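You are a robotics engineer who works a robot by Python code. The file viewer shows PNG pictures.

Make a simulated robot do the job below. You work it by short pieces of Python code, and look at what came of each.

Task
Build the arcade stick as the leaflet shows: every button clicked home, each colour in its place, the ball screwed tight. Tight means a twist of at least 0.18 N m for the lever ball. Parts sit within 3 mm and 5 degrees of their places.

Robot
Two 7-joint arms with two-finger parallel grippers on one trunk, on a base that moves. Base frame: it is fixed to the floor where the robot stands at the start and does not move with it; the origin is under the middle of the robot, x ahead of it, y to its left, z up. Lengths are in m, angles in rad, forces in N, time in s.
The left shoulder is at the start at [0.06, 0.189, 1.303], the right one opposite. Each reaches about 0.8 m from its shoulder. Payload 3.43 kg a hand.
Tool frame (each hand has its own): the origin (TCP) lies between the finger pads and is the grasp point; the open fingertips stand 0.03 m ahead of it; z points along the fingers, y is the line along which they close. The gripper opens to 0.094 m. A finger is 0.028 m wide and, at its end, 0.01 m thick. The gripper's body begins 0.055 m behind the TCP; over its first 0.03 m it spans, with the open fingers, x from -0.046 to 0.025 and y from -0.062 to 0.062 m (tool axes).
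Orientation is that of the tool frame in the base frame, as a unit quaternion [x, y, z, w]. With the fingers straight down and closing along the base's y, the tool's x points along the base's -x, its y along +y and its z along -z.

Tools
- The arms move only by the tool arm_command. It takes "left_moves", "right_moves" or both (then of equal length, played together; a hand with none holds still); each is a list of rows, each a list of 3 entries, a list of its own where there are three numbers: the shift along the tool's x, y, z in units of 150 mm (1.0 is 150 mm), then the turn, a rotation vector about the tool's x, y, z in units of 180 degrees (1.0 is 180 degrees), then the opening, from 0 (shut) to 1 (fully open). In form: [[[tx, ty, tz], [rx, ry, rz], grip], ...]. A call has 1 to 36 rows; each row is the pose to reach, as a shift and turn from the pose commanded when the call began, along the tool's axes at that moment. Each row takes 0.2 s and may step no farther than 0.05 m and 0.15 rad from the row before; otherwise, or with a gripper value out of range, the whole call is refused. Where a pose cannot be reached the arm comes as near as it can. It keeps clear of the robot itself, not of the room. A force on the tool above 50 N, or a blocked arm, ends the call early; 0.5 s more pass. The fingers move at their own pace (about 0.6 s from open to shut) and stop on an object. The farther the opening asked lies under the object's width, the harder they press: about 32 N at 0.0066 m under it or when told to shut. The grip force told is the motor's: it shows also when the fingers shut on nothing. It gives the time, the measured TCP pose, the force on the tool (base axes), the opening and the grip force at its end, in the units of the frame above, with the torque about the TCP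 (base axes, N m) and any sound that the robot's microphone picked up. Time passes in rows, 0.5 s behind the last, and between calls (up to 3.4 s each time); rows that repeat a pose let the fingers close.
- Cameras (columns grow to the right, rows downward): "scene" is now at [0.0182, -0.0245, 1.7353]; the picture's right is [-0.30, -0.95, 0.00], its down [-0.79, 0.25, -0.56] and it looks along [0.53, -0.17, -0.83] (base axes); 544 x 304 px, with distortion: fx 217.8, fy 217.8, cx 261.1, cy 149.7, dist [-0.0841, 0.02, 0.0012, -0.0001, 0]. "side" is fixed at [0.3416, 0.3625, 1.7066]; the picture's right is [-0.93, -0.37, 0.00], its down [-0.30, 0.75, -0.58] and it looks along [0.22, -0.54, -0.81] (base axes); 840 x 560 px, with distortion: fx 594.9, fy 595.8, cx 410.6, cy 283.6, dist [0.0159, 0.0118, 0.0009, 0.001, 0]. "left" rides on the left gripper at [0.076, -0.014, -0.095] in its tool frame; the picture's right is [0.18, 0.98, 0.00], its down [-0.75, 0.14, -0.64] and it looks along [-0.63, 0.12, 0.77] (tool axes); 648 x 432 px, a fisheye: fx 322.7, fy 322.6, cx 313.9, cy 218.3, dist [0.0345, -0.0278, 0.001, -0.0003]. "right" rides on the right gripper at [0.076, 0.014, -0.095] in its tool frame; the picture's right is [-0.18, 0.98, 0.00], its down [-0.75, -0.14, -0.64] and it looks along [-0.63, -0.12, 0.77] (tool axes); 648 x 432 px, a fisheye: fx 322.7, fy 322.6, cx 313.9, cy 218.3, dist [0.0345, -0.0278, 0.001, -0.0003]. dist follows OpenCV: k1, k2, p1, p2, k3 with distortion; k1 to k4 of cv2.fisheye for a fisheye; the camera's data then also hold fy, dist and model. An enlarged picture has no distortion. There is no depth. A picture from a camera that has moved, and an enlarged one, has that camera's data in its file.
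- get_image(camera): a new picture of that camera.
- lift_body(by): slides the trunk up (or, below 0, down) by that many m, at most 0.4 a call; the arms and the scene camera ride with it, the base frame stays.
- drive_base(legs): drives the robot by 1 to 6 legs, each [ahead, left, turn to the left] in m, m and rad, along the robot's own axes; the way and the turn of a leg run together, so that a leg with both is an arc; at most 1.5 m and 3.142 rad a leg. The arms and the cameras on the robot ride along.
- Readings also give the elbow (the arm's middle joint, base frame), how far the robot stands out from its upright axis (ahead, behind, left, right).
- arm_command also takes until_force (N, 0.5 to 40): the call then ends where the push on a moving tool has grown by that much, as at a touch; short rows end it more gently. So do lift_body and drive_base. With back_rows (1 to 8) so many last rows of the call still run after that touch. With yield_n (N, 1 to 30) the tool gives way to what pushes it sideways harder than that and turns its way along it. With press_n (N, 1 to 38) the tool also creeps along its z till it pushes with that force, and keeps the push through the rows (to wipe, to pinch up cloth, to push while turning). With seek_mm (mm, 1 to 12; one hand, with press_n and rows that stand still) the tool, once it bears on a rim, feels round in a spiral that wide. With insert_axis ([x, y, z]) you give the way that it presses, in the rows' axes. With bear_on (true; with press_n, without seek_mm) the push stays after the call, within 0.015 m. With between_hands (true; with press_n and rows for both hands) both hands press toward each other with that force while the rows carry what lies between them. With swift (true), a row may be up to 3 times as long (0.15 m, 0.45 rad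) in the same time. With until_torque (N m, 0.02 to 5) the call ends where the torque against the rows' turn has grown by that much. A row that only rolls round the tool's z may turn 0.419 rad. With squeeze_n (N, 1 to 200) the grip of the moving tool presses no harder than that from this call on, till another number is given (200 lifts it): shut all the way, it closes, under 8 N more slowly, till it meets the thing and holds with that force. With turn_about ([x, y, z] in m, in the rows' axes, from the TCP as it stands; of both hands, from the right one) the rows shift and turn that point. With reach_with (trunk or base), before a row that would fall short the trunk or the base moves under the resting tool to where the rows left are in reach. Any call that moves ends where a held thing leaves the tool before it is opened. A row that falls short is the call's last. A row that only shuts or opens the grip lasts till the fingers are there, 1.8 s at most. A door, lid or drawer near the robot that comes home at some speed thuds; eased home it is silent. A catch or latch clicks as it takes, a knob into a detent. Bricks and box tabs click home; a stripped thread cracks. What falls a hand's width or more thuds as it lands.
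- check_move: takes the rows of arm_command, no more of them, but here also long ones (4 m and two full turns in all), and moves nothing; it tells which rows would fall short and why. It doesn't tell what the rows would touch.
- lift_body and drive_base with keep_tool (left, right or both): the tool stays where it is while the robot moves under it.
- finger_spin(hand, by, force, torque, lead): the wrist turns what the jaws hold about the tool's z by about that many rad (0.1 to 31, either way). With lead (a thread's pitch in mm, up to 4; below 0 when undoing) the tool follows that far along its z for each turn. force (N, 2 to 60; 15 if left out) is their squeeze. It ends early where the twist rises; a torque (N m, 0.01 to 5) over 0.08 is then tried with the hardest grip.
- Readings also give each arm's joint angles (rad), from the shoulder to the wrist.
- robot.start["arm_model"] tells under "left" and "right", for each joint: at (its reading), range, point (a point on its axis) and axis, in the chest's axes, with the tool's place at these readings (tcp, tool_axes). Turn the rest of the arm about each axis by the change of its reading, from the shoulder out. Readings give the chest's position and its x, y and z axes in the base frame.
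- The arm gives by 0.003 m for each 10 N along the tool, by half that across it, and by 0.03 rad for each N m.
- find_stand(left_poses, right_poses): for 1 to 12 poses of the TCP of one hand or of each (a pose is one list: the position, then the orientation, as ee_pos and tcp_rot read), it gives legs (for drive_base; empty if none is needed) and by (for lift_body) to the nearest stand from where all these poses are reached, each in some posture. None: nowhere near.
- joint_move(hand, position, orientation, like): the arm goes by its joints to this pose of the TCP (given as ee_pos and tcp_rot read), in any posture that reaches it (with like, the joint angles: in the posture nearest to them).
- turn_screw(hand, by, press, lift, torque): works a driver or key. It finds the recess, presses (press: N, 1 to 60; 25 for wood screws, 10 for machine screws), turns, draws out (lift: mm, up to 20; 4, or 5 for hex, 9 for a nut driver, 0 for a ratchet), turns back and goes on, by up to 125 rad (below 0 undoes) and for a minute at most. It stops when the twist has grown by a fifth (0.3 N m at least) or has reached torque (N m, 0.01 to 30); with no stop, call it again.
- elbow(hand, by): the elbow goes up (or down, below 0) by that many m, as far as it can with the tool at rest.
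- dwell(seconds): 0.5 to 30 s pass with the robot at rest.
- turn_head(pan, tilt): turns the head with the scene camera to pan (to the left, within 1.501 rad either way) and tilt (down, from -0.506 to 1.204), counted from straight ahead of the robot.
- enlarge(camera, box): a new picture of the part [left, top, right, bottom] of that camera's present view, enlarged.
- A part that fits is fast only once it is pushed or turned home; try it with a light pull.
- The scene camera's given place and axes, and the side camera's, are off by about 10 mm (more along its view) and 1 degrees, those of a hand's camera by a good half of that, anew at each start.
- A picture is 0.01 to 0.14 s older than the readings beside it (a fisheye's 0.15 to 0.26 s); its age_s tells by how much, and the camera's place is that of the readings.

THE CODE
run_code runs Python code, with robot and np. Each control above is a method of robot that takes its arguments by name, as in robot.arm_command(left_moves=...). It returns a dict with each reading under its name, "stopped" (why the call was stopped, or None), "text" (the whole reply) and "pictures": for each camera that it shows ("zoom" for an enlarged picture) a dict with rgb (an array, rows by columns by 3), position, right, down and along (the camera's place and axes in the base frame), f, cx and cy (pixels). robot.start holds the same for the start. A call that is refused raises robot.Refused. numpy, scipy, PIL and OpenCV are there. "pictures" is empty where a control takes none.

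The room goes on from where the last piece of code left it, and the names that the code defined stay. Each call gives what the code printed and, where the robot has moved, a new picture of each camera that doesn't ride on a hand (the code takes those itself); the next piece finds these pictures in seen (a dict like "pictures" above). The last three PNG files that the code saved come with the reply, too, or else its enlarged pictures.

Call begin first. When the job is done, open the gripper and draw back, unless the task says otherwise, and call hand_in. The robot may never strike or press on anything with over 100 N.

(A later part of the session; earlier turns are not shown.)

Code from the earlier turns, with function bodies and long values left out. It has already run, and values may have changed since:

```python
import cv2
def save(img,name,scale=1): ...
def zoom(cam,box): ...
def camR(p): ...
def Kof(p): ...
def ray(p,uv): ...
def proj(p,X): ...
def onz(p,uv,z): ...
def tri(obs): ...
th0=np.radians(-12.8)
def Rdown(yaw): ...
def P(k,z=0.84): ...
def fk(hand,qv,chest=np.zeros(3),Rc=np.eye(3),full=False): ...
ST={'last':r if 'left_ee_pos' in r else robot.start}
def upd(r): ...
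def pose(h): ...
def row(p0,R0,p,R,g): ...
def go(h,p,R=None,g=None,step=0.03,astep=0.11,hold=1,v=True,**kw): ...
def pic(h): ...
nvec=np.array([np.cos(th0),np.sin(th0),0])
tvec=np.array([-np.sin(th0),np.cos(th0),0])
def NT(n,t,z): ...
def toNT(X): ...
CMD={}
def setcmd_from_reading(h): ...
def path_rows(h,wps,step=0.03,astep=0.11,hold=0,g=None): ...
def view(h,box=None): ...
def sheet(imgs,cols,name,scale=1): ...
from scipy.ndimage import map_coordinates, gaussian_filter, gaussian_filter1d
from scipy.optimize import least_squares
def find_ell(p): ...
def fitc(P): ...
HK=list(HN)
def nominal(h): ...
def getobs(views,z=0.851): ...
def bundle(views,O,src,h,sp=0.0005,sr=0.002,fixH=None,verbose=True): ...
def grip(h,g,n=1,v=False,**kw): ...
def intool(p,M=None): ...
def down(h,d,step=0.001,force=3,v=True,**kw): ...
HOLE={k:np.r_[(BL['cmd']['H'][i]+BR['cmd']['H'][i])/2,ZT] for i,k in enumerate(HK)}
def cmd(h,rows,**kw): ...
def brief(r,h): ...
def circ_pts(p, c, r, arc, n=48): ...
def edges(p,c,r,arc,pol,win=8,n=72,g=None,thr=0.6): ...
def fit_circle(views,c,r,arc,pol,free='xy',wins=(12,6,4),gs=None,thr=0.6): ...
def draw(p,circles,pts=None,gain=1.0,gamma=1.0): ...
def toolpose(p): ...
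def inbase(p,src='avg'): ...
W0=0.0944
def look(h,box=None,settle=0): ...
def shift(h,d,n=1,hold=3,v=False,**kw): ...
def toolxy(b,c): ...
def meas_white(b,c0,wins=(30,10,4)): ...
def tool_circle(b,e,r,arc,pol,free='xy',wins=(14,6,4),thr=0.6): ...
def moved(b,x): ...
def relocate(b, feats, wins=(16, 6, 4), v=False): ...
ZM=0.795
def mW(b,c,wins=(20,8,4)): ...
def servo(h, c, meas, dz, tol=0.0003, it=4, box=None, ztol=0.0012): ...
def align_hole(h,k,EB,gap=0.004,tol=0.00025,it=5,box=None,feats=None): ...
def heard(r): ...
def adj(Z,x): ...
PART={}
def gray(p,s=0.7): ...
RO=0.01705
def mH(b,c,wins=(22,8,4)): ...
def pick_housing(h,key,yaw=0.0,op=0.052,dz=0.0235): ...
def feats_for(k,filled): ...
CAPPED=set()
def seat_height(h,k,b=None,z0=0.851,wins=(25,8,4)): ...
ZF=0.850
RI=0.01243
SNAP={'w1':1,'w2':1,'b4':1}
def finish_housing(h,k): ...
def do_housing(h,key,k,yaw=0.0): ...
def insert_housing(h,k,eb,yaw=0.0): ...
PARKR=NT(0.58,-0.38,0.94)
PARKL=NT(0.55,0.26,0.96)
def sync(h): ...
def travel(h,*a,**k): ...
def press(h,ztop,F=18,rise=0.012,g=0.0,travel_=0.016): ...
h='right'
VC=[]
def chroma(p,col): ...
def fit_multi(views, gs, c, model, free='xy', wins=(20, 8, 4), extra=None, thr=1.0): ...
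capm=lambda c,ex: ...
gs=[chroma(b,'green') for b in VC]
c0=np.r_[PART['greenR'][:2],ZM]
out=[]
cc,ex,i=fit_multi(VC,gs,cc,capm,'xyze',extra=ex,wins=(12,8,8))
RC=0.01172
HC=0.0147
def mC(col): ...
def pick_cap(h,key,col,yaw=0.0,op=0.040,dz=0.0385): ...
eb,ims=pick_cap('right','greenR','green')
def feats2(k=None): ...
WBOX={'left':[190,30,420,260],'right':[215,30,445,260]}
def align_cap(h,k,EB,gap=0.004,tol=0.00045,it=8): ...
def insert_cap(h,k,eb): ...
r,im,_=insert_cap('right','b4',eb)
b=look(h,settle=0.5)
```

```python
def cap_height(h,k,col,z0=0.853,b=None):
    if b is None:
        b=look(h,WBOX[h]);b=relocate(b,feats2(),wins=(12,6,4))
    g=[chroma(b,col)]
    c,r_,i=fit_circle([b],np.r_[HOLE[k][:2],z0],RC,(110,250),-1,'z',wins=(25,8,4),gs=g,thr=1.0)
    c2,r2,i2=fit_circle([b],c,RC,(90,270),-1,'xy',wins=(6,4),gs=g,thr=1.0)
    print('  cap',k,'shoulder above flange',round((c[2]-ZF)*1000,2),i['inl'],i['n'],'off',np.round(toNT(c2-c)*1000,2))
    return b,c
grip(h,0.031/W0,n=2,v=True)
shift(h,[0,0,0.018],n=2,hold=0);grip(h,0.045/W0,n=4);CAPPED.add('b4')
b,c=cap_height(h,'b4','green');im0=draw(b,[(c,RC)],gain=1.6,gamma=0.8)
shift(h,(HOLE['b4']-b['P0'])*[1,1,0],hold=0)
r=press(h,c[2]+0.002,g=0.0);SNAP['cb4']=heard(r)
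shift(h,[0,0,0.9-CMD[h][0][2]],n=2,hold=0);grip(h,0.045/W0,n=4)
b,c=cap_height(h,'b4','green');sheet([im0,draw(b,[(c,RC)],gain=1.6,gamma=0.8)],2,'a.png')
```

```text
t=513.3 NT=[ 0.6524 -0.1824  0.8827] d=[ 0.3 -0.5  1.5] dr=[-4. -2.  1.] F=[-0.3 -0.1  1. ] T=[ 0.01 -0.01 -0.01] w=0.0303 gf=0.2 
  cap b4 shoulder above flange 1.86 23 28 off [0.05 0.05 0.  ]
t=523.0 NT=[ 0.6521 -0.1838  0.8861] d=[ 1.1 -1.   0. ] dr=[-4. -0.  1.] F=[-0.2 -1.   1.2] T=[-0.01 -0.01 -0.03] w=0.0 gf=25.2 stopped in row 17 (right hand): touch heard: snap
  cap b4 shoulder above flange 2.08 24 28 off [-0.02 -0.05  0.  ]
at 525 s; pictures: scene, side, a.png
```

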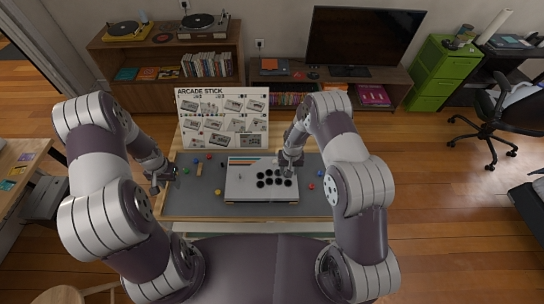

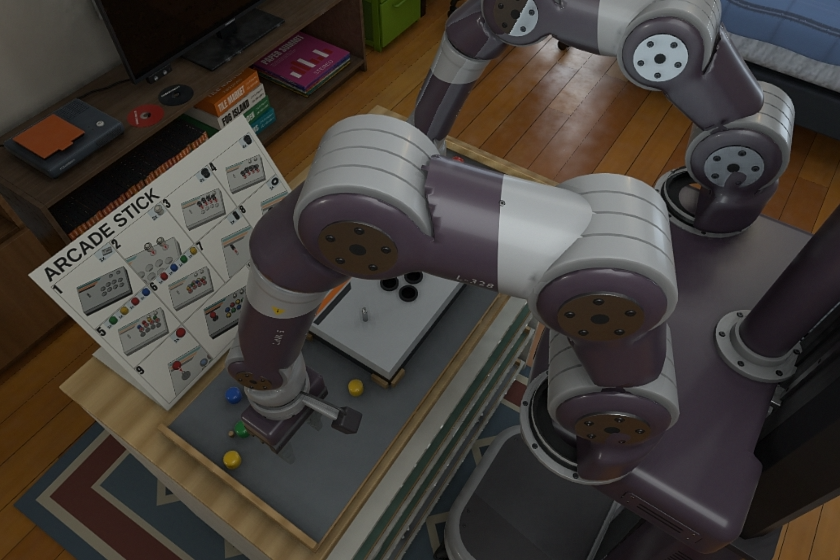

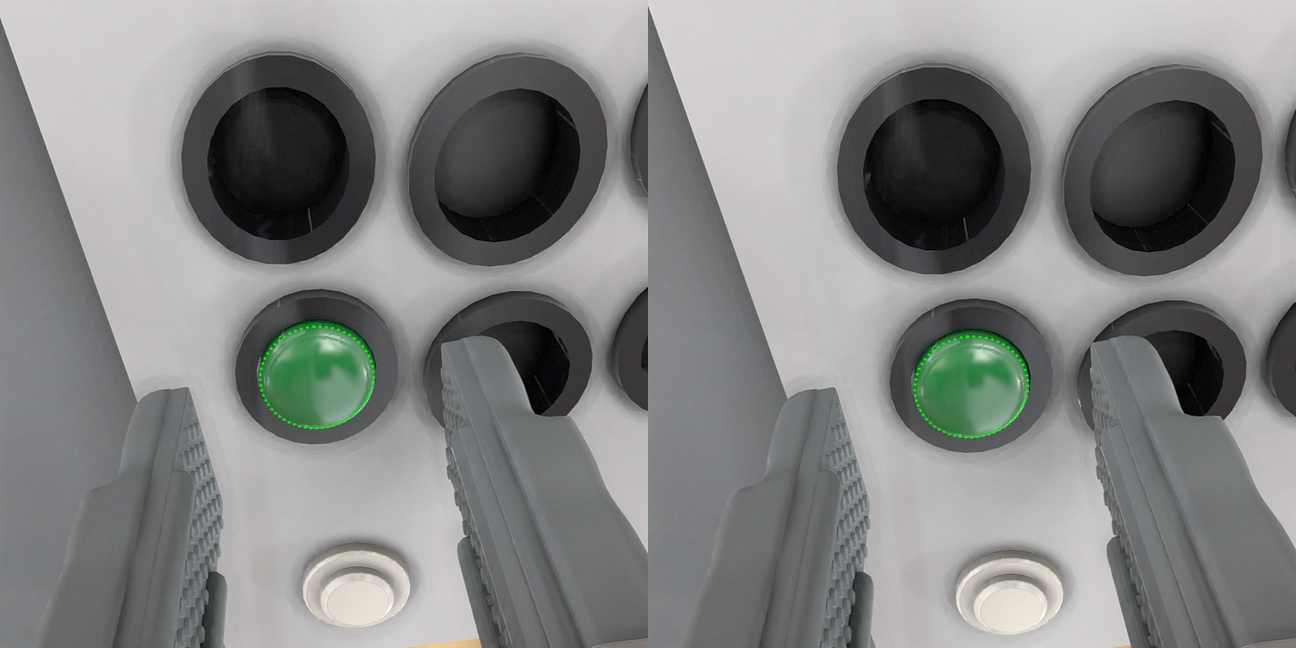

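```python
def finish_cap(h,k,col):
    grip(h,0.031/W0,n=2)
    sync(h);shift(h,[0,0,0.018],n=2,hold=0);grip(h,0.045/W0,n=4);CAPPED.add(k)
    b,c=cap_height(h,k,col);im0=draw(b,[(c,RC)],gain=1.6,gamma=0.8);save(im0,'b.png')
    assert abs(c[2]-ZF-0.002)<0.0015,'cap not seated'
    shift(h,(HOLE[k]-b['P0'])*[1,1,0],hold=0)
    r=press(h,0.8545,g=0.0);SNAP['c'+k]=heard(r)
    shift(h,[0,0,0.9-CMD[h][0][2]],n=2,hold=0);grip(h,0.045/W0,n=4)
    b,c=cap_height(h,k,col)
    import os;os.remove('b.png')
    return draw(b,[(c,RC)],gain=1.6,gamma=0.8)
def do_cap(h,key,col,k,yaw=0.0,op=0.040):
    eb,ims=pick_cap(h,key,col,yaw,op)
    sheet(ims,2,'a.png')
    assert np.hypot(*eb[:2])<0.002 and 0.021<ST['last'][h+'_width']<0.0245,'in-hand pose odd'
    r,im,_=insert_cap(h,k,eb)
    if r['stopped'] and pose(h)[0][2]>0.8845:
        b=look(h);sheet([ims[1],im,draw(b,[],gain=1.6,gamma=0.8)],3,'a.png',0.8);print('STOPPED on insertion');return False
    im2=finish_cap(h,k,col)
    sheet([ims[1],im,im2],3,'a.png',0.8);return True
travel('right',PARKR,Rdown(th0),zs=0.94,hold=0)
do_cap('left','yelM','yellow','b3',yaw=-np.pi/2)
```

```text
t=527.3 NT=[ 0.5789 -0.3816  0.9395] d=[-1.1 -1.6 -0.5] dr=[-2. -2.  1.] F=[-0.2 -0.1  0. ] T=[-0.02  0.01  0.01] w=0.045 gf=0.0 
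  first [0.5837 0.1141 0.7991] 64 64
  servo [0.584  0.1147 0.7979] [ 0.19  0.46 57.11] 64 64
  servo [0.584  0.1148 0.798 ] [ 0.23  0.45 57.02] 64 64
  servo [0.5853 0.1148 0.7969] [-0.26  0.1  39.19] 56 64
t=535.6 NT=[0.5859 0.1141 0.8374] d=[1.9 1.1 0.2] dr=[ 0.  0. -2.] F=[0.8 0.6 0.1] T=[-0.04  0.02 -0.02] w=0.0227 gf=19.3 
  in hand [-0.65 -0.22 39.19] {'n': 44, 'inl': 31, 'med': 0.053}
   reloc [0.68 0.6  0.21] 5.4 inl 487 529
  err mm [-1.26 -1.06 -5.4 ] bore vs map [ 0.01 -0.02  0.  ] 22 22 F [0.1, 0.3, 0.1]
   reloc [ 1.77  0.82 -0.26] 5.1 inl 476 508
  err mm [-0.67 -0.44  0.07] bore vs map [ 0.01 -0.02  0.  ] 22 22 F [0.5, 0.3, 0.5]
   reloc [ 1.78  0.84 -0.16] 5.1 inl 479 510
  err mm [-0.74 -0.43 -0.03] bore vs map [ 0.02 -0.03  0.  ] 21 22 F [0.0, 0.0, -0.5]
   reloc [ 0.88  0.9  -0.19] 5.0 inl 486 516
  err mm [ 0.52 -0.55 -0.55] bore vs map [-0.01 -0.02  0.  ] 21 21 F [-0.1, 1.2, 0.8]
   reloc [ 1.73  0.29 -0.48] 4.6 inl 478 511
  err mm [-0.52  0.33 -0.93] bore vs map [ 0.01 -0.02  0.  ] 22 22 F [0.4, 0.1, -0.5]
   reloc [ 1.76  0.28 -0.49] 4.6 inl 478 511
  err mm [-0.55  0.35 -0.91] bore vs map [ 0.01 -0.05  0.  ] 22 22 F [-0.2, -0.3, -0.1]
   reloc [ 1.76  0.26 -0.48] 4.6 inl 478 512
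  err mm [-0.54  0.36 -0.93] bore vs map [ 0.   -0.03  0.  ] 22 22 F [0.2, 0.2, 0.4]
   reloc [ 1.77  0.72 -0.9 ] 5.0 inl 479 512
  err mm [ 0.57  0.24 -0.4 ] bore vs map [-0.02  0.02  0.  ] 21 21 F [0.0, -1.0, 0.5]
t=552.0 NT=[ 0.6584 -0.1436  0.8838] d=[ 1.2  0.4 -0.4] dr=[4. 0. 3.] F=[ 0.5 -0.6  0.6] T=[-0.    0.01  0.01] w=0.0227 gf=18.5 
  cap b3 shoulder above flange 2.03 16 28 off [ 0.14 -0.38  0.  ]
t=562.1 NT=[ 0.6605 -0.1442  0.8855] d=[ 1.9 -0.2  0. ] dr=[4. 0. 5.] F=[ 0.5 -0.1  2.9] T=[-0.03 -0.09  0.  ] w=0.0 gf=24.9 stopped in row 13 (left hand): touch heard: snap
  cap b3 shoulder above flange 2.83 26 28 off [-0.    0.07  0.  ]
at 564 s; pictures: scene, side, a.png
```

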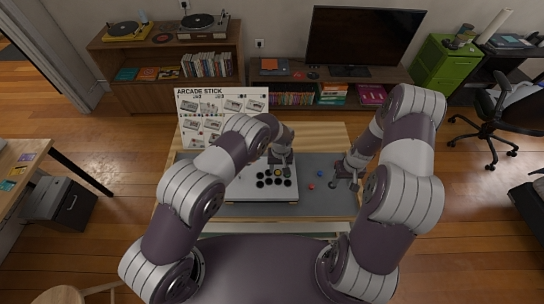

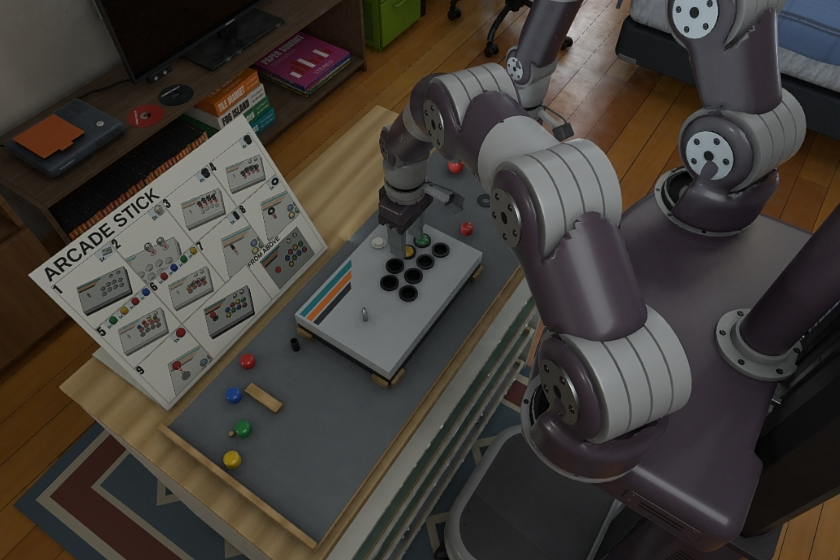

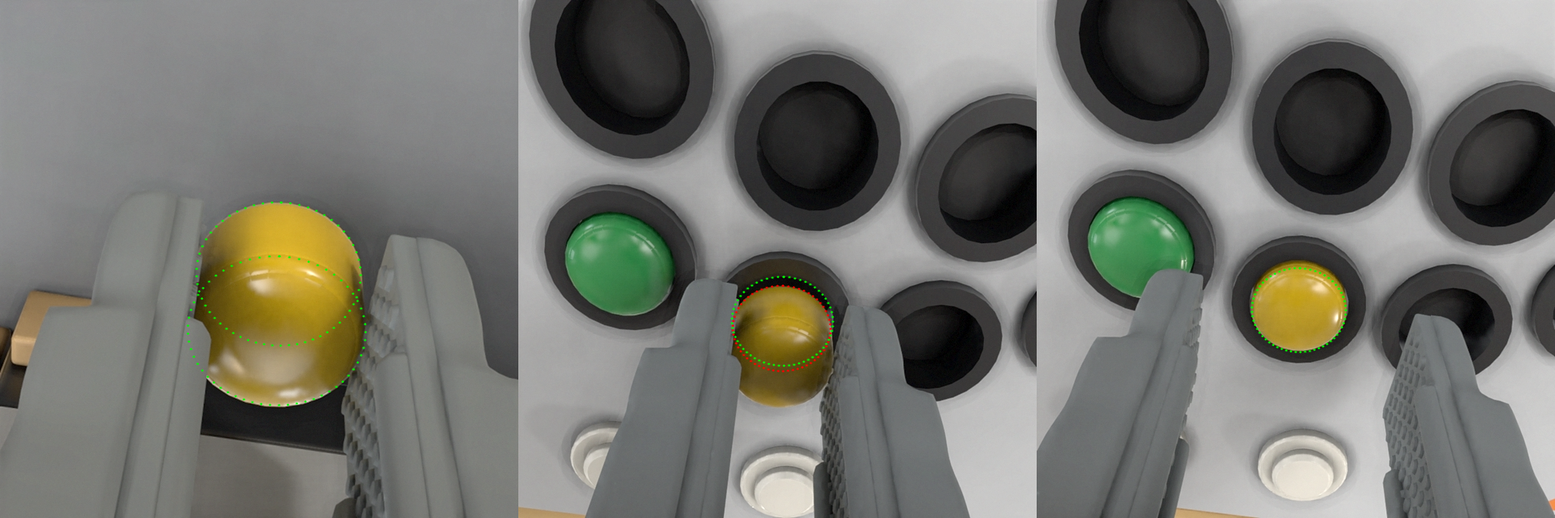

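```python
def ortho(b,z,n0,n1,t0,t1,px=0.0002,grid=0.01):
    ns=np.arange(n1,n0,-px);ts=np.arange(t1,t0,-px);T_,N_=np.meshgrid(ts,ns)
    X=N_[...,None]*nvec+T_[...,None]*tvec;X[...,2]=z
    uv=proj(b,X.reshape(-1,3)).reshape(*N_.shape,2).astype(np.float32)
    im=cv2.remap(np.clip(255*(b['rgb']/255.*1.5)**0.8,0,255).astype(np.uint8),uv[...,0],uv[...,1],cv2.INTER_LINEAR)
    for n in np.arange(np.ceil(n0/grid)*grid,n1,grid):
        y=int(round((n1-n)/px));cv2.line(im,(0,y),(8,y),(255,255,0));cv2.putText(im,f'{n:.2f}',(10,y+4),0,0.4,(255,255,0))
        for t in np.arange(np.ceil(t0/grid)*grid,t1,grid): cv2.circle(im,(int(round((t1-t)/px)),y),1,(0,255,255),-1)
    for t in np.arange(np.ceil(t0/grid)*grid,t1,grid):
        x=int(round((t1-t)/px));cv2.putText(im,f'{t:.2f}',(x-15,12),0,0.4,(255,255,0))
    return im
h='left'
travel(h,NT(0.76,0.24,0.93),Rdown(th0),zs=0.95,g=1.0)
b=look(h,[150,0,470,260]);save(ortho(b,0.805,0.63,0.80,0.14,0.36),'a.png')
```

```text
t=568.5 NT=[0.7614 0.2419 0.9336] d=[1.4 1.9 3.6] dr=[ 4. -2.  3.] F=[-0.4 -0.4  0.4] T=[-0.01 -0.02  0.  ] w=0.094 gf=0.0
at 568 s; pictures: scene, side, a.png
```

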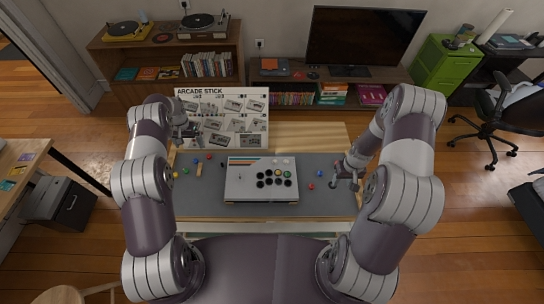

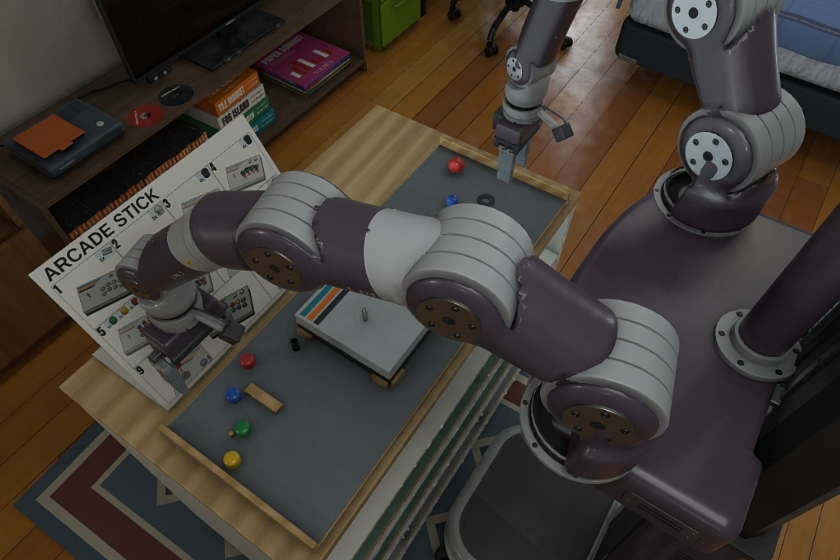

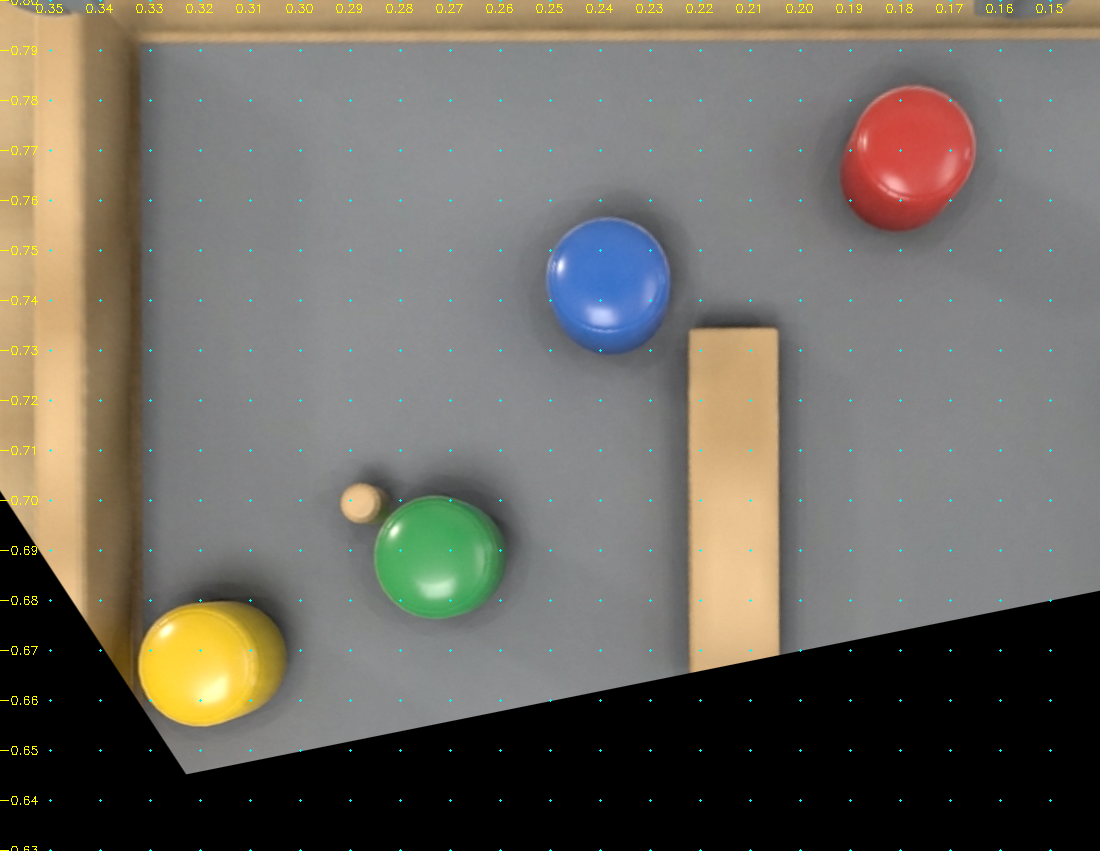

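```python
PART['redL']=NT(0.7685,0.179,0.81);PART['blueL']=NT(0.743,0.238,0.81);PART['greenL']=NT(0.6885,0.272,0.81);PART['yelL']=NT(0.668,0.318,0.81)
def align_cap(h,k,EB,gap=0.004,tol=0.00065,it=8):
    tg=np.r_[HOLE[k][:2],ZF]
    for j in range(it):
        b=look(h,WBOX[h]);b=relocate(b,feats2(k),wins=(12,6,4))
        c,_,i=fit_circle([b],tg,RI,(-55,55),1,'xy',wins=(4,3),thr=0.3)
        pb=b['P0']+b['R0'].apply(EB);d=tg-pb;d[2]+=gap
        print('  err mm',np.round(toNT(d)*1000,2),'bore vs map',np.round(toNT(c-tg)*1000,2),i['inl'],i['n'],'F',ST['last'][h+'_ft_force'])
        if np.hypot(d[0],d[1])<tol and abs(d[2])<0.0015: break
        if j<it-1: shift(h,d*([1,1,1] if abs(d[2])>0.0015 else [0.7,0.7,0]),n=1+int(abs(d[2])/0.005),hold=3)
    return b,tg,pb
def pick_cap(h,key,col,yaw=0.0,op=0.040,dz=0.0385):
    c=PART[key].copy();c[2]=0.7955;m=mC(col)
    travel(h,[c[0],c[1],c[2]+0.075],Rdown(th0+yaw),zs=0.92,g=op/W0,v=False)
    b=look(h,[240,60,400,220] if h=='right' else [215,60,375,220])
    c,r_,i=m(b,c,wins=(40,14,6));print('  first',toNT(c),i['inl'],i['n'])
    save(draw(b,[(c,RC),(c+[0,0,HC],RC)],gain=1.6,gamma=0.8),'a.png')
    assert i['inl']>42 and abs(c[2]-0.797)<0.0055
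    d=c-(b['P0']+b['R0'].apply([0,0,0.060]));shift(h,d,n=3,hold=3)
    box=[250,90,400,240] if h=='right' else [225,90,375,240]
    b,c,e=servo(h,c,m,0.060,it=3,tol=0.001,ztol=0.003,box=box)
    b,c,e=servo(h,c,m,dz,it=5,tol=0.0009,ztol=0.001,box=box)
    im0=draw(b,[(c,RC),(c+[0,0,HC],RC)],gain=1.6,gamma=0.8)
    grip(h,0.0,n=3,v=True,squeeze_n=20)
    shift(h,[0,0,0.03],n=3)
    b=look(h,box);c=b['P0']+b['R0'].apply([e[0],0,e[2]])
    hm=lambda c,ex:[(c,ex[0],(-65,65),-1),(c+[0,0,ex[1]],ex[0],(135,225),-1)]
    c,ex,i=fit_multi([b],[chroma(b,col)],c,hm,'xy',extra=[RC,HC],wins=(14,6,4));eb=toolxy(b,c)
    print('  in hand',np.round(eb*1000,2),i)
    return eb,[im0,draw(b,[(c,RC),(c+[0,0,HC],RC)],gain=1.6,gamma=0.8)]
do_cap('left','redL','red','b2',yaw=0)
```

```text
first [0.7668 0.1783 0.7986] 64 64
  servo [0.7673 0.1786 0.7986] [ 0.39 -0.36 60.23] 64 64
  servo [0.7672 0.1786 0.7987] [ 0.42 -0.37 60.17] 64 64
  servo [0.7669 0.1792 0.7961] [-0.39 -0.47 40.5 ] 59 64
  servo [0.7675 0.1783 0.7977] [-0.13  0.69 37.95] 54 64
t=575.9 NT=[0.7677 0.1772 0.8352] d=[ 1.2  1.2 -2.4] dr=[ 2. -4.  3.] F=[-0.4 -0.3  0.5] T=[-0.02 -0.   -0.01] w=0.0226 gf=18.5 
  in hand [-0.66 -0.3  37.95] {'n': 42, 'inl': 30, 'med': 0.092}
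  err mm [-2.98 -1.62 -3.99] bore vs map [0.02 0.01 0.  ] 22 22 F [-0.6, 1.1, -0.7]
  err mm [-0.7   0.42 -0.15] bore vs map [ 0.02 -0.01  0.  ] 22 22 F [-1.0, -0.1, -0.2]
  err mm [0.4  0.11 0.4 ] bore vs map [0.   0.03 0.  ] 22 22 F [0.0, -0.5, 0.4]
t=585.9 NT=[ 0.6571 -0.1048  0.8827] d=[ 0.8  0.1 -3.7] dr=[ 4. -4.  5.] F=[ 0.4 -0.1  0. ] T=[0. 0. 0.] w=0.0226 gf=18.3 
  cap b2 shoulder above flange 3.24 27 28 off [-0.   -0.01  0.  ]
t=596.7 NT=[ 0.6599 -0.1048  0.8854] d=[1.6 0.9 0. ] dr=[ 6. -1.  5.] F=[ 0.  -0.6  1.7] T=[-0.02 -0.01  0.02] w=0.0 gf=12.9 stopped in row 19 (left hand): touch heard: snap
  cap b2 shoulder above flange 2.85 26 28 off [-0.    0.03  0.  ]
at 599 s; pictures: scene, side, a.png
```

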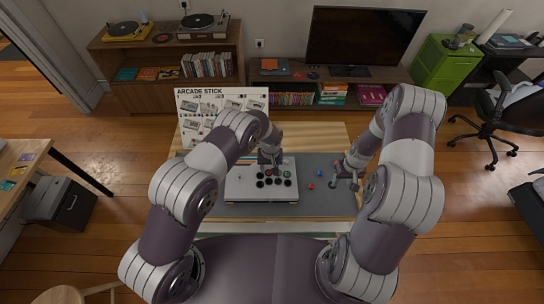

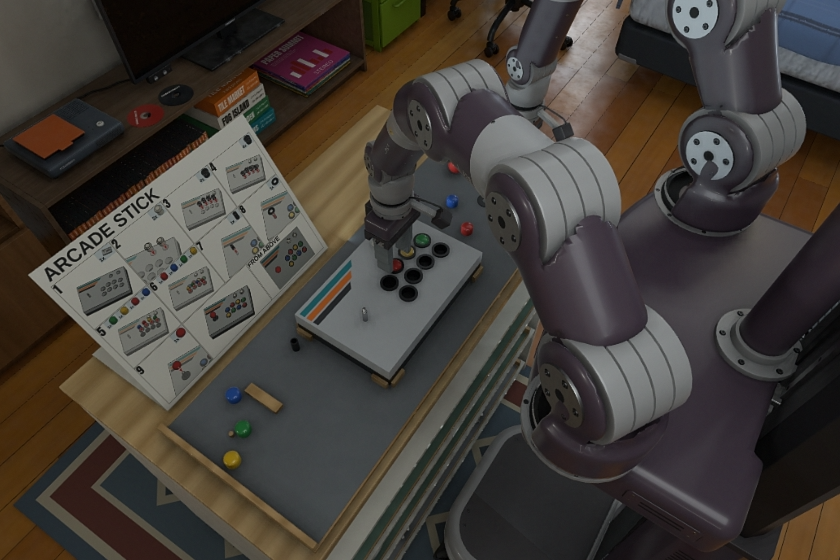

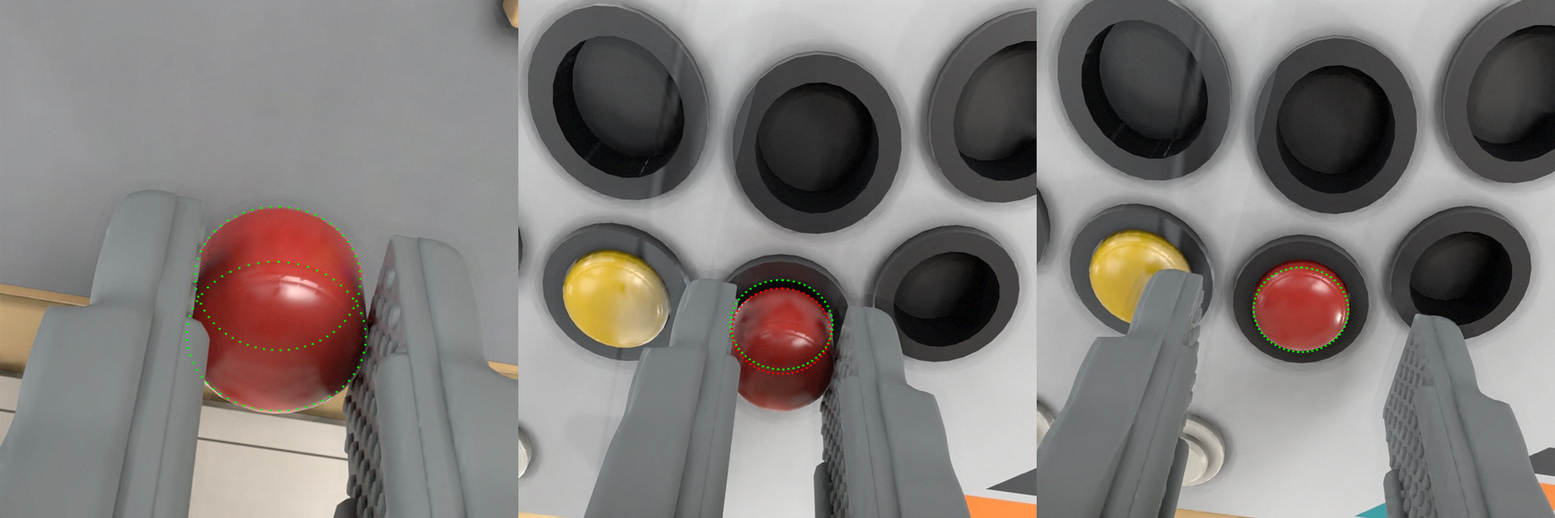

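```python
def finish_cap(h,k,col):
    grip(h,0.031/W0,n=2)
    sync(h);shift(h,[0,0,0.018],n=2,hold=0);grip(h,0.045/W0,n=4);CAPPED.add(k)
    b,c=cap_height(h,k,col);im0=draw(b,[(c,RC)],gain=1.6,gamma=0.8)
    if abs(c[2]-ZF-0.0025)>0.002:
        save(im0,'b.png');raise RuntimeError('cap not seated')
    shift(h,(HOLE[k]-b['P0'])*[1,1,0],hold=0)
    r=press(h,0.8545,g=0.0);SNAP['c'+k]=heard(r)
    shift(h,[0,0,0.9-CMD[h][0][2]],n=2,hold=0);grip(h,0.045/W0,n=4)
    b,c=cap_height(h,k,col)
    return draw(b,[(c,RC)],gain=1.6,gamma=0.8)
travel('left',NT(0.70,0.1,0.95),zs=0.95,hold=0,v=False)
do_cap('left','blueL','blue','b1',yaw=np.radians(60))
```

```text
first [0.7423 0.2373 0.7963] 64 64
  servo [0.7416 0.2381 0.7965] [-0.87 -0.77 60.76] 64 64
  servo [0.7433 0.2374 0.7972] [-0.27  0.31 60.75] 63 64
  servo [0.7434 0.2375 0.7971] [-0.31  0.32 60.82] 64 64
  servo [0.7425 0.2386 0.7953] [ 0.85 -0.51 37.98] 56 64
  servo [0.7418 0.238  0.7968] [-0.17  0.95 37.63] 57 64
  servo [0.7427 0.2375 0.7954] [-0.83  0.02 38.21] 60 64
t=611.7 NT=[0.7418 0.2368 0.8336] d=[-0.2  0.5  0.6] dr=[0. 0. 1.] F=[-0.4 -0.6 -0.7] T=[ 0.01 -0.01 -0.01] w=0.0227 gf=17.8 
  in hand [-1.01 -0.22 38.21] {'n': 44, 'inl': 39, 'med': 0.104}
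  err mm [-3.5  -0.65 -8.02] bore vs map [0.01 0.01 0.  ] 22 22 F [0.3, 0.2, 0.3]
  err mm [ 0.75 -1.11 -0.09] bore vs map [-0.01 -0.    0.  ] 20 22 F [0.0, -0.6, 0.5]
  err mm [ 0.76 -0.27  0.16] bore vs map [0.01 0.02 0.  ] 21 22 F [-0.2, 0.1, -0.3]
  err mm [-0.11 -0.39  0.6 ] bore vs map [ 0. -0.  0.] 21 21 F [0.4, -1.0, 0.7]
t=623.6 NT=[ 0.6439 -0.0664  0.8826] d=[1.  1.8 0. ] dr=[ 0. -2.  3.] F=[-0.3 -0.7  0.4] T=[-0.01  0.03  0.01] w=0.0227 gf=18.1 
  cap b1 shoulder above flange 2.17 13 27 off [ 0.02 -0.9   0.  ]
t=634.3 NT=[ 0.6453 -0.0673  0.8857] d=[1.5 1.5 0. ] dr=[ 2. -2.  3.] F=[ 1.8 -0.6  1.9] T=[-0.   -0.04  0.02] w=0.0 gf=25.1 stopped in row 17 (left hand): touch heard: snap
  cap b1 shoulder above flange 2.24 25 28 off [ 0.   -0.02  0.  ]
at 637 s; pictures: scene, side, a.png
```

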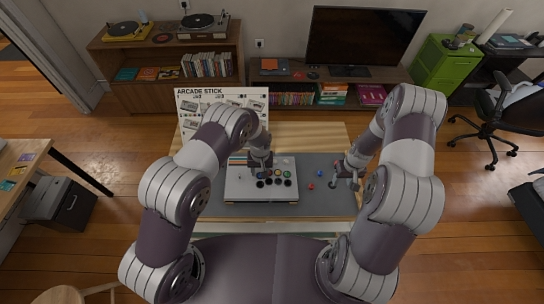

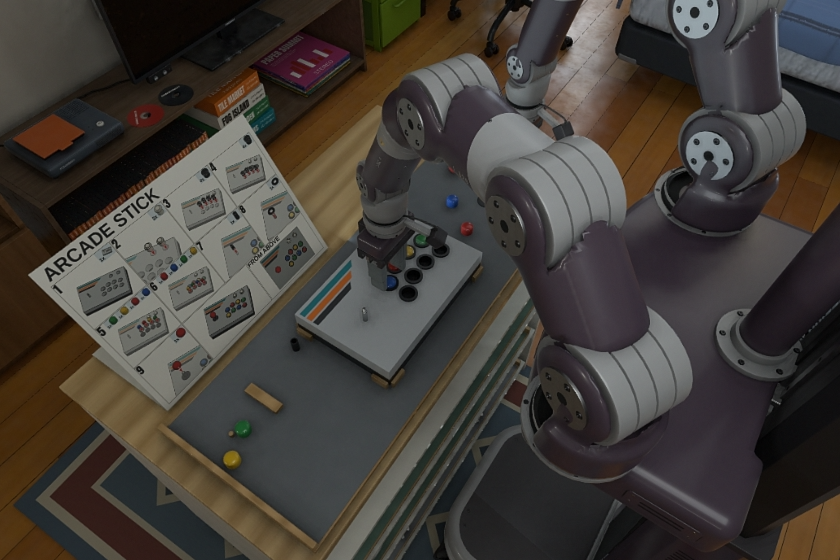

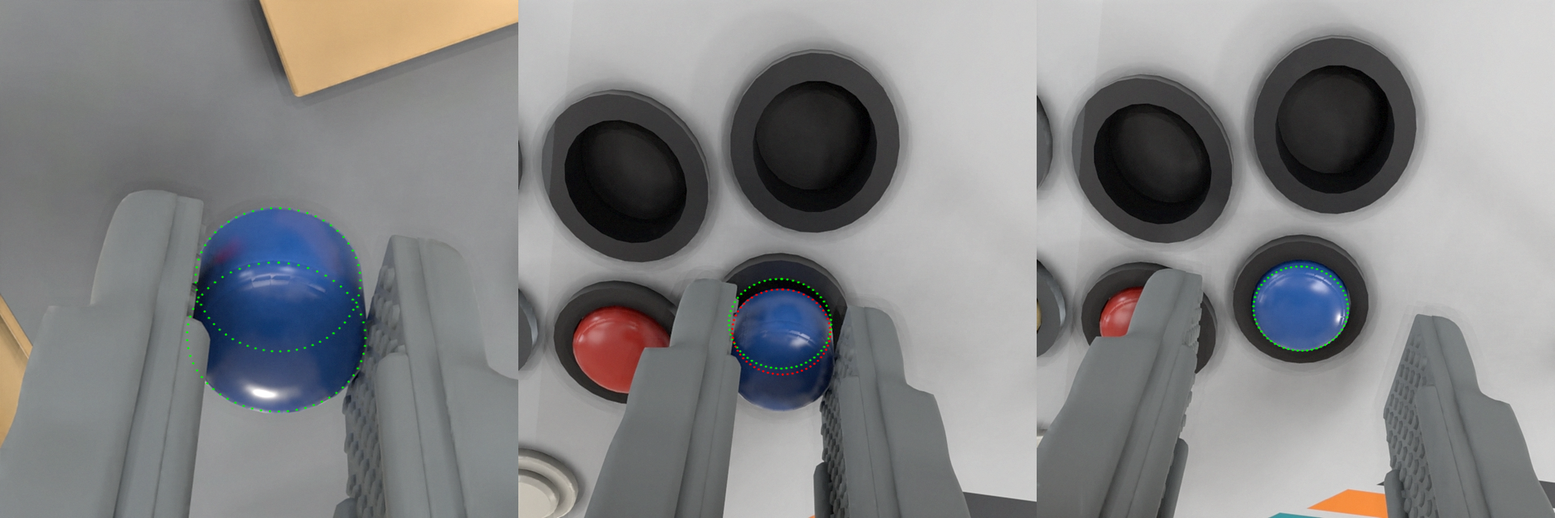

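```python
travel('left',PARKL,Rdown(th0),zs=0.96,hold=0)
do_cap('right','redR','red','f4')
```

```text
t=639.5 NT=[0.5512 0.2627 0.9618] d=[1.2 2.7 1.8] dr=[2. 0. 1.] F=[-0.4  0.9  0.4] T=[ 0.01 -0.02  0.04] w=0.0451 gf=0.1 
  first [ 0.6145 -0.2914  0.7982] 64 64
  servo [ 0.6143 -0.2904  0.7969] [-0.72  0.13 60.8 ] 63 64
  servo [ 0.6143 -0.2904  0.7969] [-0.72  0.12 60.8 ] 63 64
  servo [ 0.6148 -0.2912  0.7972] [-1.   -1.47 39.53] 53 63
  servo [ 0.6142 -0.2909  0.7967] [ 0.26  0.86 39.1 ] 53 64
  servo [ 0.6142 -0.2911  0.7966] [ 0.07  0.43 38.85] 53 64
t=648.5 NT=[ 0.6153 -0.2893  0.8352] d=[2.2 0.5 0.6] dr=[-4. -4.  1.] F=[ 0.4 -0.2  0.7] T=[ 0.04 -0.    0.  ] w=0.0229 gf=18.0 
  in hand [-0.83 -0.   38.85] {'n': 44, 'inl': 43, 'med': 0.076}
  err mm [-1.99  0.38 -8.88] bore vs map [-0.04 -0.03  0.  ] 17 17 F [-0.2, 0.0, 0.0]
  err mm [-0.04  0.14 -0.41] bore vs map [-0.08 -0.06  0.  ] 16 19 F [-0.5, -0.1, 0.5]
t=656.9 NT=[ 0.6102 -0.1825  0.8813] d=[ 0.8 -0.6  0.6] dr=[-6. -3.  1.] F=[-1.4  0.6  1.2] T=[-0.01  0.06 -0.01] w=0.0229 gf=17.5 
  cap f4 shoulder above flange 1.9 27 28 off [-0.  -0.1  0. ]
t=667.5 NT=[ 0.6134 -0.1843  0.8859] d=[ 1.9 -1.4  0. ] dr=[-4. -4.  1.] F=[ 0.8  0.1 -0.1] T=[0.01 0.08 0.01] w=0.0 gf=16.6 stopped in row 16 (right hand): touch heard: snap
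  cap f4 shoulder above flange 2.5 28 28 off [-0.01 -0.08  0.  ]
at 670 s; pictures: scene, side, a.png
```

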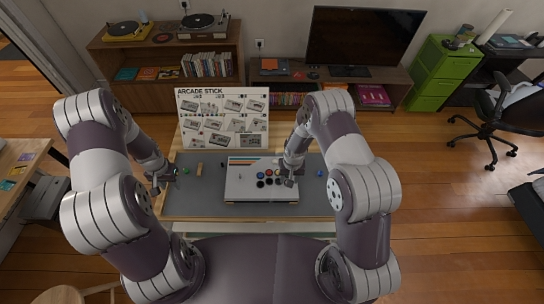

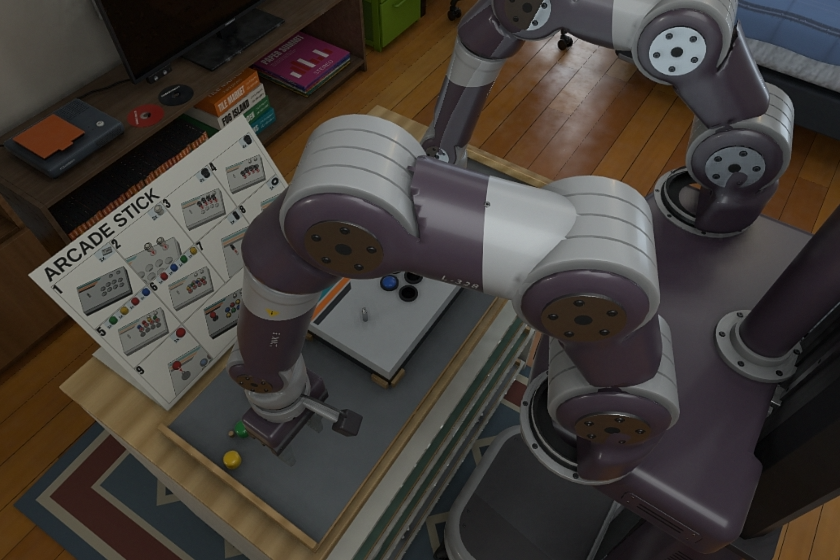

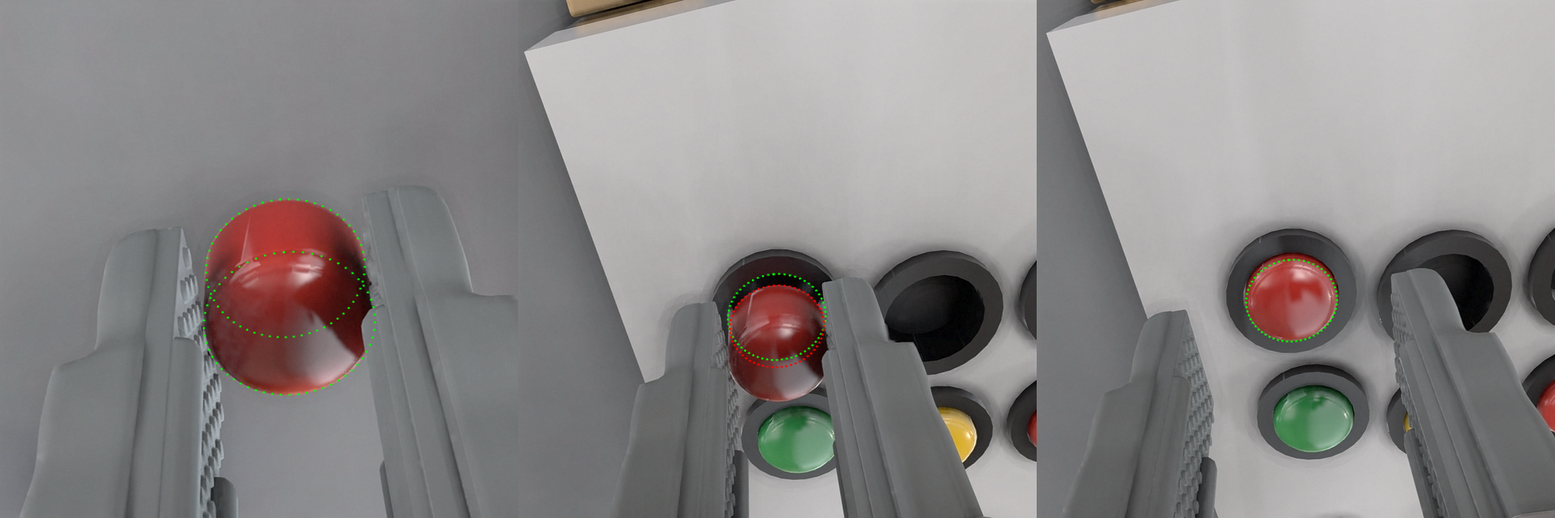

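```python
do_cap('right','blueR','blue','f3')
```

```text
first [ 0.6807 -0.3389  0.7972] 64 64
  servo [ 0.6801 -0.3392  0.7972] [-0.04  1.11 60.83] 61 64
  servo [ 0.6802 -0.3394  0.7968] [-0.23  0.9  61.64] 63 64
  servo [ 0.6802 -0.3394  0.7968] [-0.23  0.9  61.65] 61 64
  servo [ 0.6812 -0.3392  0.7955] [ 0.09  0.08 39.62] 61 64
  servo [ 0.6795 -0.3383  0.7958] [-0.01 -0.04 38.27] 62 64
t=679.1 NT=[ 0.6804 -0.3388  0.8348] d=[ 0.7 -0.9  1.7] dr=[-6. -3. -1.] F=[ 0.3 -0.   0.6] T=[-0.01  0.03 -0.01] w=0.0223 gf=18.6 
  in hand [ 0.37  0.07 38.26] {'n': 44, 'inl': 44, 'med': 0.095}
  err mm [ 0.5  -0.09 -7.26] bore vs map [-0.09  0.02  0.  ] 13 14 F [-0.3, 0.5, -0.8]
  err mm [-0.65 -0.38 -0.59] bore vs map [-0.05  0.05  0.  ] 20 22 F [0.3, 0.1, 0.1]
  err mm [-0.39 -0.02 -1.3 ] bore vs map [-0.06  0.06  0.  ] 20 20 F [-0.2, 0.0, -0.4]
t=688.7 NT=[ 0.6198 -0.1435  0.8806] d=[ 0.7  0.  -0.8] dr=[-4. -0. -1.] F=[-1.5 -0.1  0.7] T=[ 0.01  0.07 -0.04] w=0.0223 gf=18.4 
  cap f3 shoulder above flange 1.07 26 28 off [-0.04 -0.17  0.  ]
t=699.7 NT=[ 0.6181 -0.1458  0.8849] d=[ 1.3 -1.6  0. ] dr=[-6. -3.  1.] F=[ 1.  -0.8  1.8] T=[-0.03 -0.04  0.01] w=0.0 gf=14.9 stopped in row 15 (right hand): touch heard: snap
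  cap f3 shoulder above flange 1.86 25 28 off [-0.06 -0.2   0.  ]
at 702 s; pictures: scene, side, a.png
```

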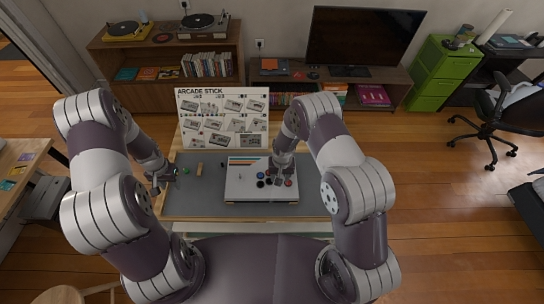

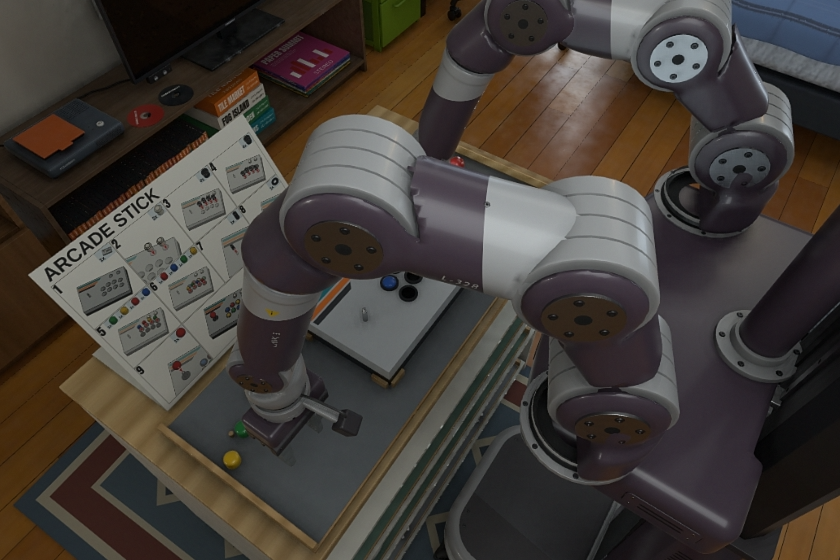

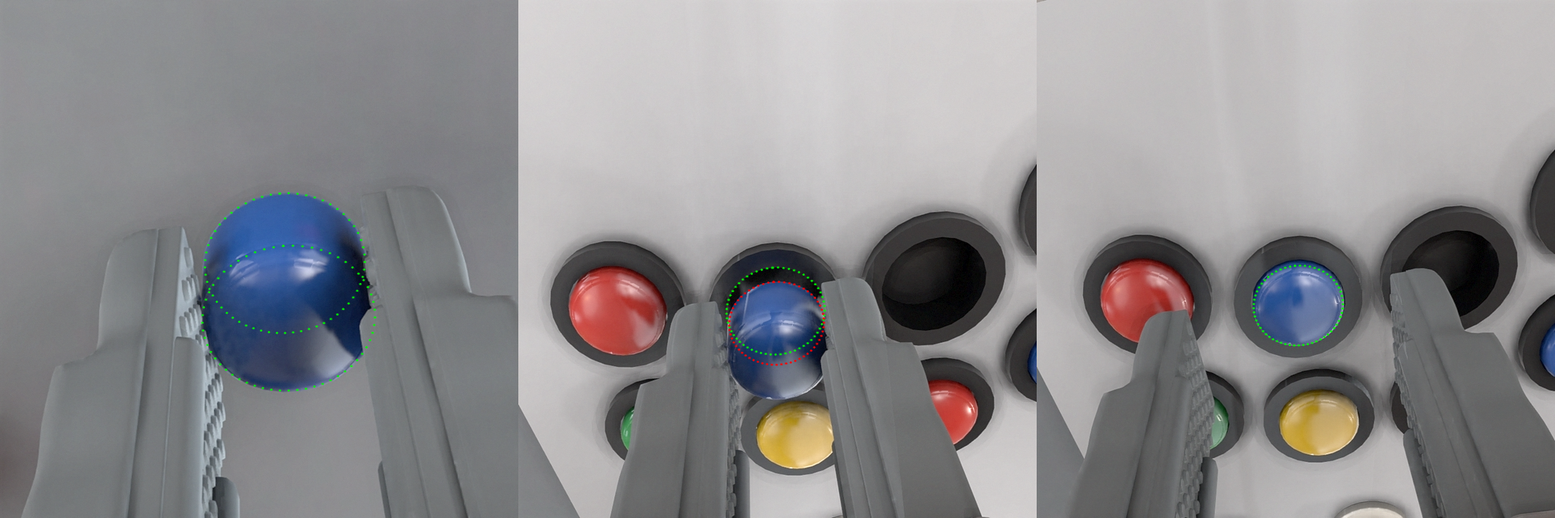

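```python
travel('right',PARKR,Rdown(th0),zs=0.94,hold=0)
do_cap('left','greenL','green','f2',yaw=np.radians(52),op=0.036)
```

```text
t=704.0 NT=[ 0.5798 -0.3807  0.942 ] d=[-0.2 -0.7  2. ] dr=[-4. -2.  1.] F=[ 0.2 -0.2  0.7] T=[ 0.   -0.01  0.  ] w=0.0445 gf=0.1 
  first [0.6882 0.271  0.7962] 64 64
  servo [0.6885 0.2707 0.7952] [-0.63  0.8  60.89] 64 64
  servo [0.6889 0.2723 0.7954] [ 0.08 -0.08 61.83] 64 64
  servo [0.6889 0.2724 0.7954] [ 0.06 -0.08 61.86] 64 64
  servo [0.6882 0.2715 0.7945] [ 0.46  0.36 39.64] 58 64
  servo [0.6885 0.2721 0.7954] [-0.13 -0.76 38.28] 55 64
t=713.7 NT=[0.6877 0.2719 0.8346] d=[0.1 3.2 2.8] dr=[ 7.  4. -1.] F=[0.  0.8 2.4] T=[ 0.01 -0.03 -0.01] w=0.0222 gf=18.6 
  in hand [ 0.21 -0.24 38.27] {'n': 44, 'inl': 42, 'med': 0.051}
  err mm [-1.25 -1.34 -6.98] bore vs map [-0.05  0.    0.  ] 22 22 F [-0.4, 0.9, -0.6]
  err mm [ 0.15 -0.06 -0.61] bore vs map [-0.07 -0.02  0.  ] 21 22 F [0.5, -0.6, 0.2]
t=723.8 NT=[ 0.6188 -0.1039  0.8821] d=[ 1.4  1.5 -0.3] dr=[4. 2. 9.] F=[-0.9 -1.2  0.3] T=[-0.02  0.04  0.02] w=0.0222 gf=19.0 
  cap f2 shoulder above flange 1.92 18 28 off [0.03 0.36 0.  ]
t=735.3 NT=[ 0.6174 -0.107   0.8859] d=[ 0.6 -0.   0. ] dr=[10.  1.  1.] F=[ 0.8 -0.1  0.4] T=[-0.01 -0.08 -0.01] w=0.0 gf=5.9 stopped in row 17 (left hand): touch heard: snap
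  cap f2 shoulder above flange 1.86 26 28 off [-0.01  0.04  0.  ]
at 738 s; pictures: scene, side, a.png
```

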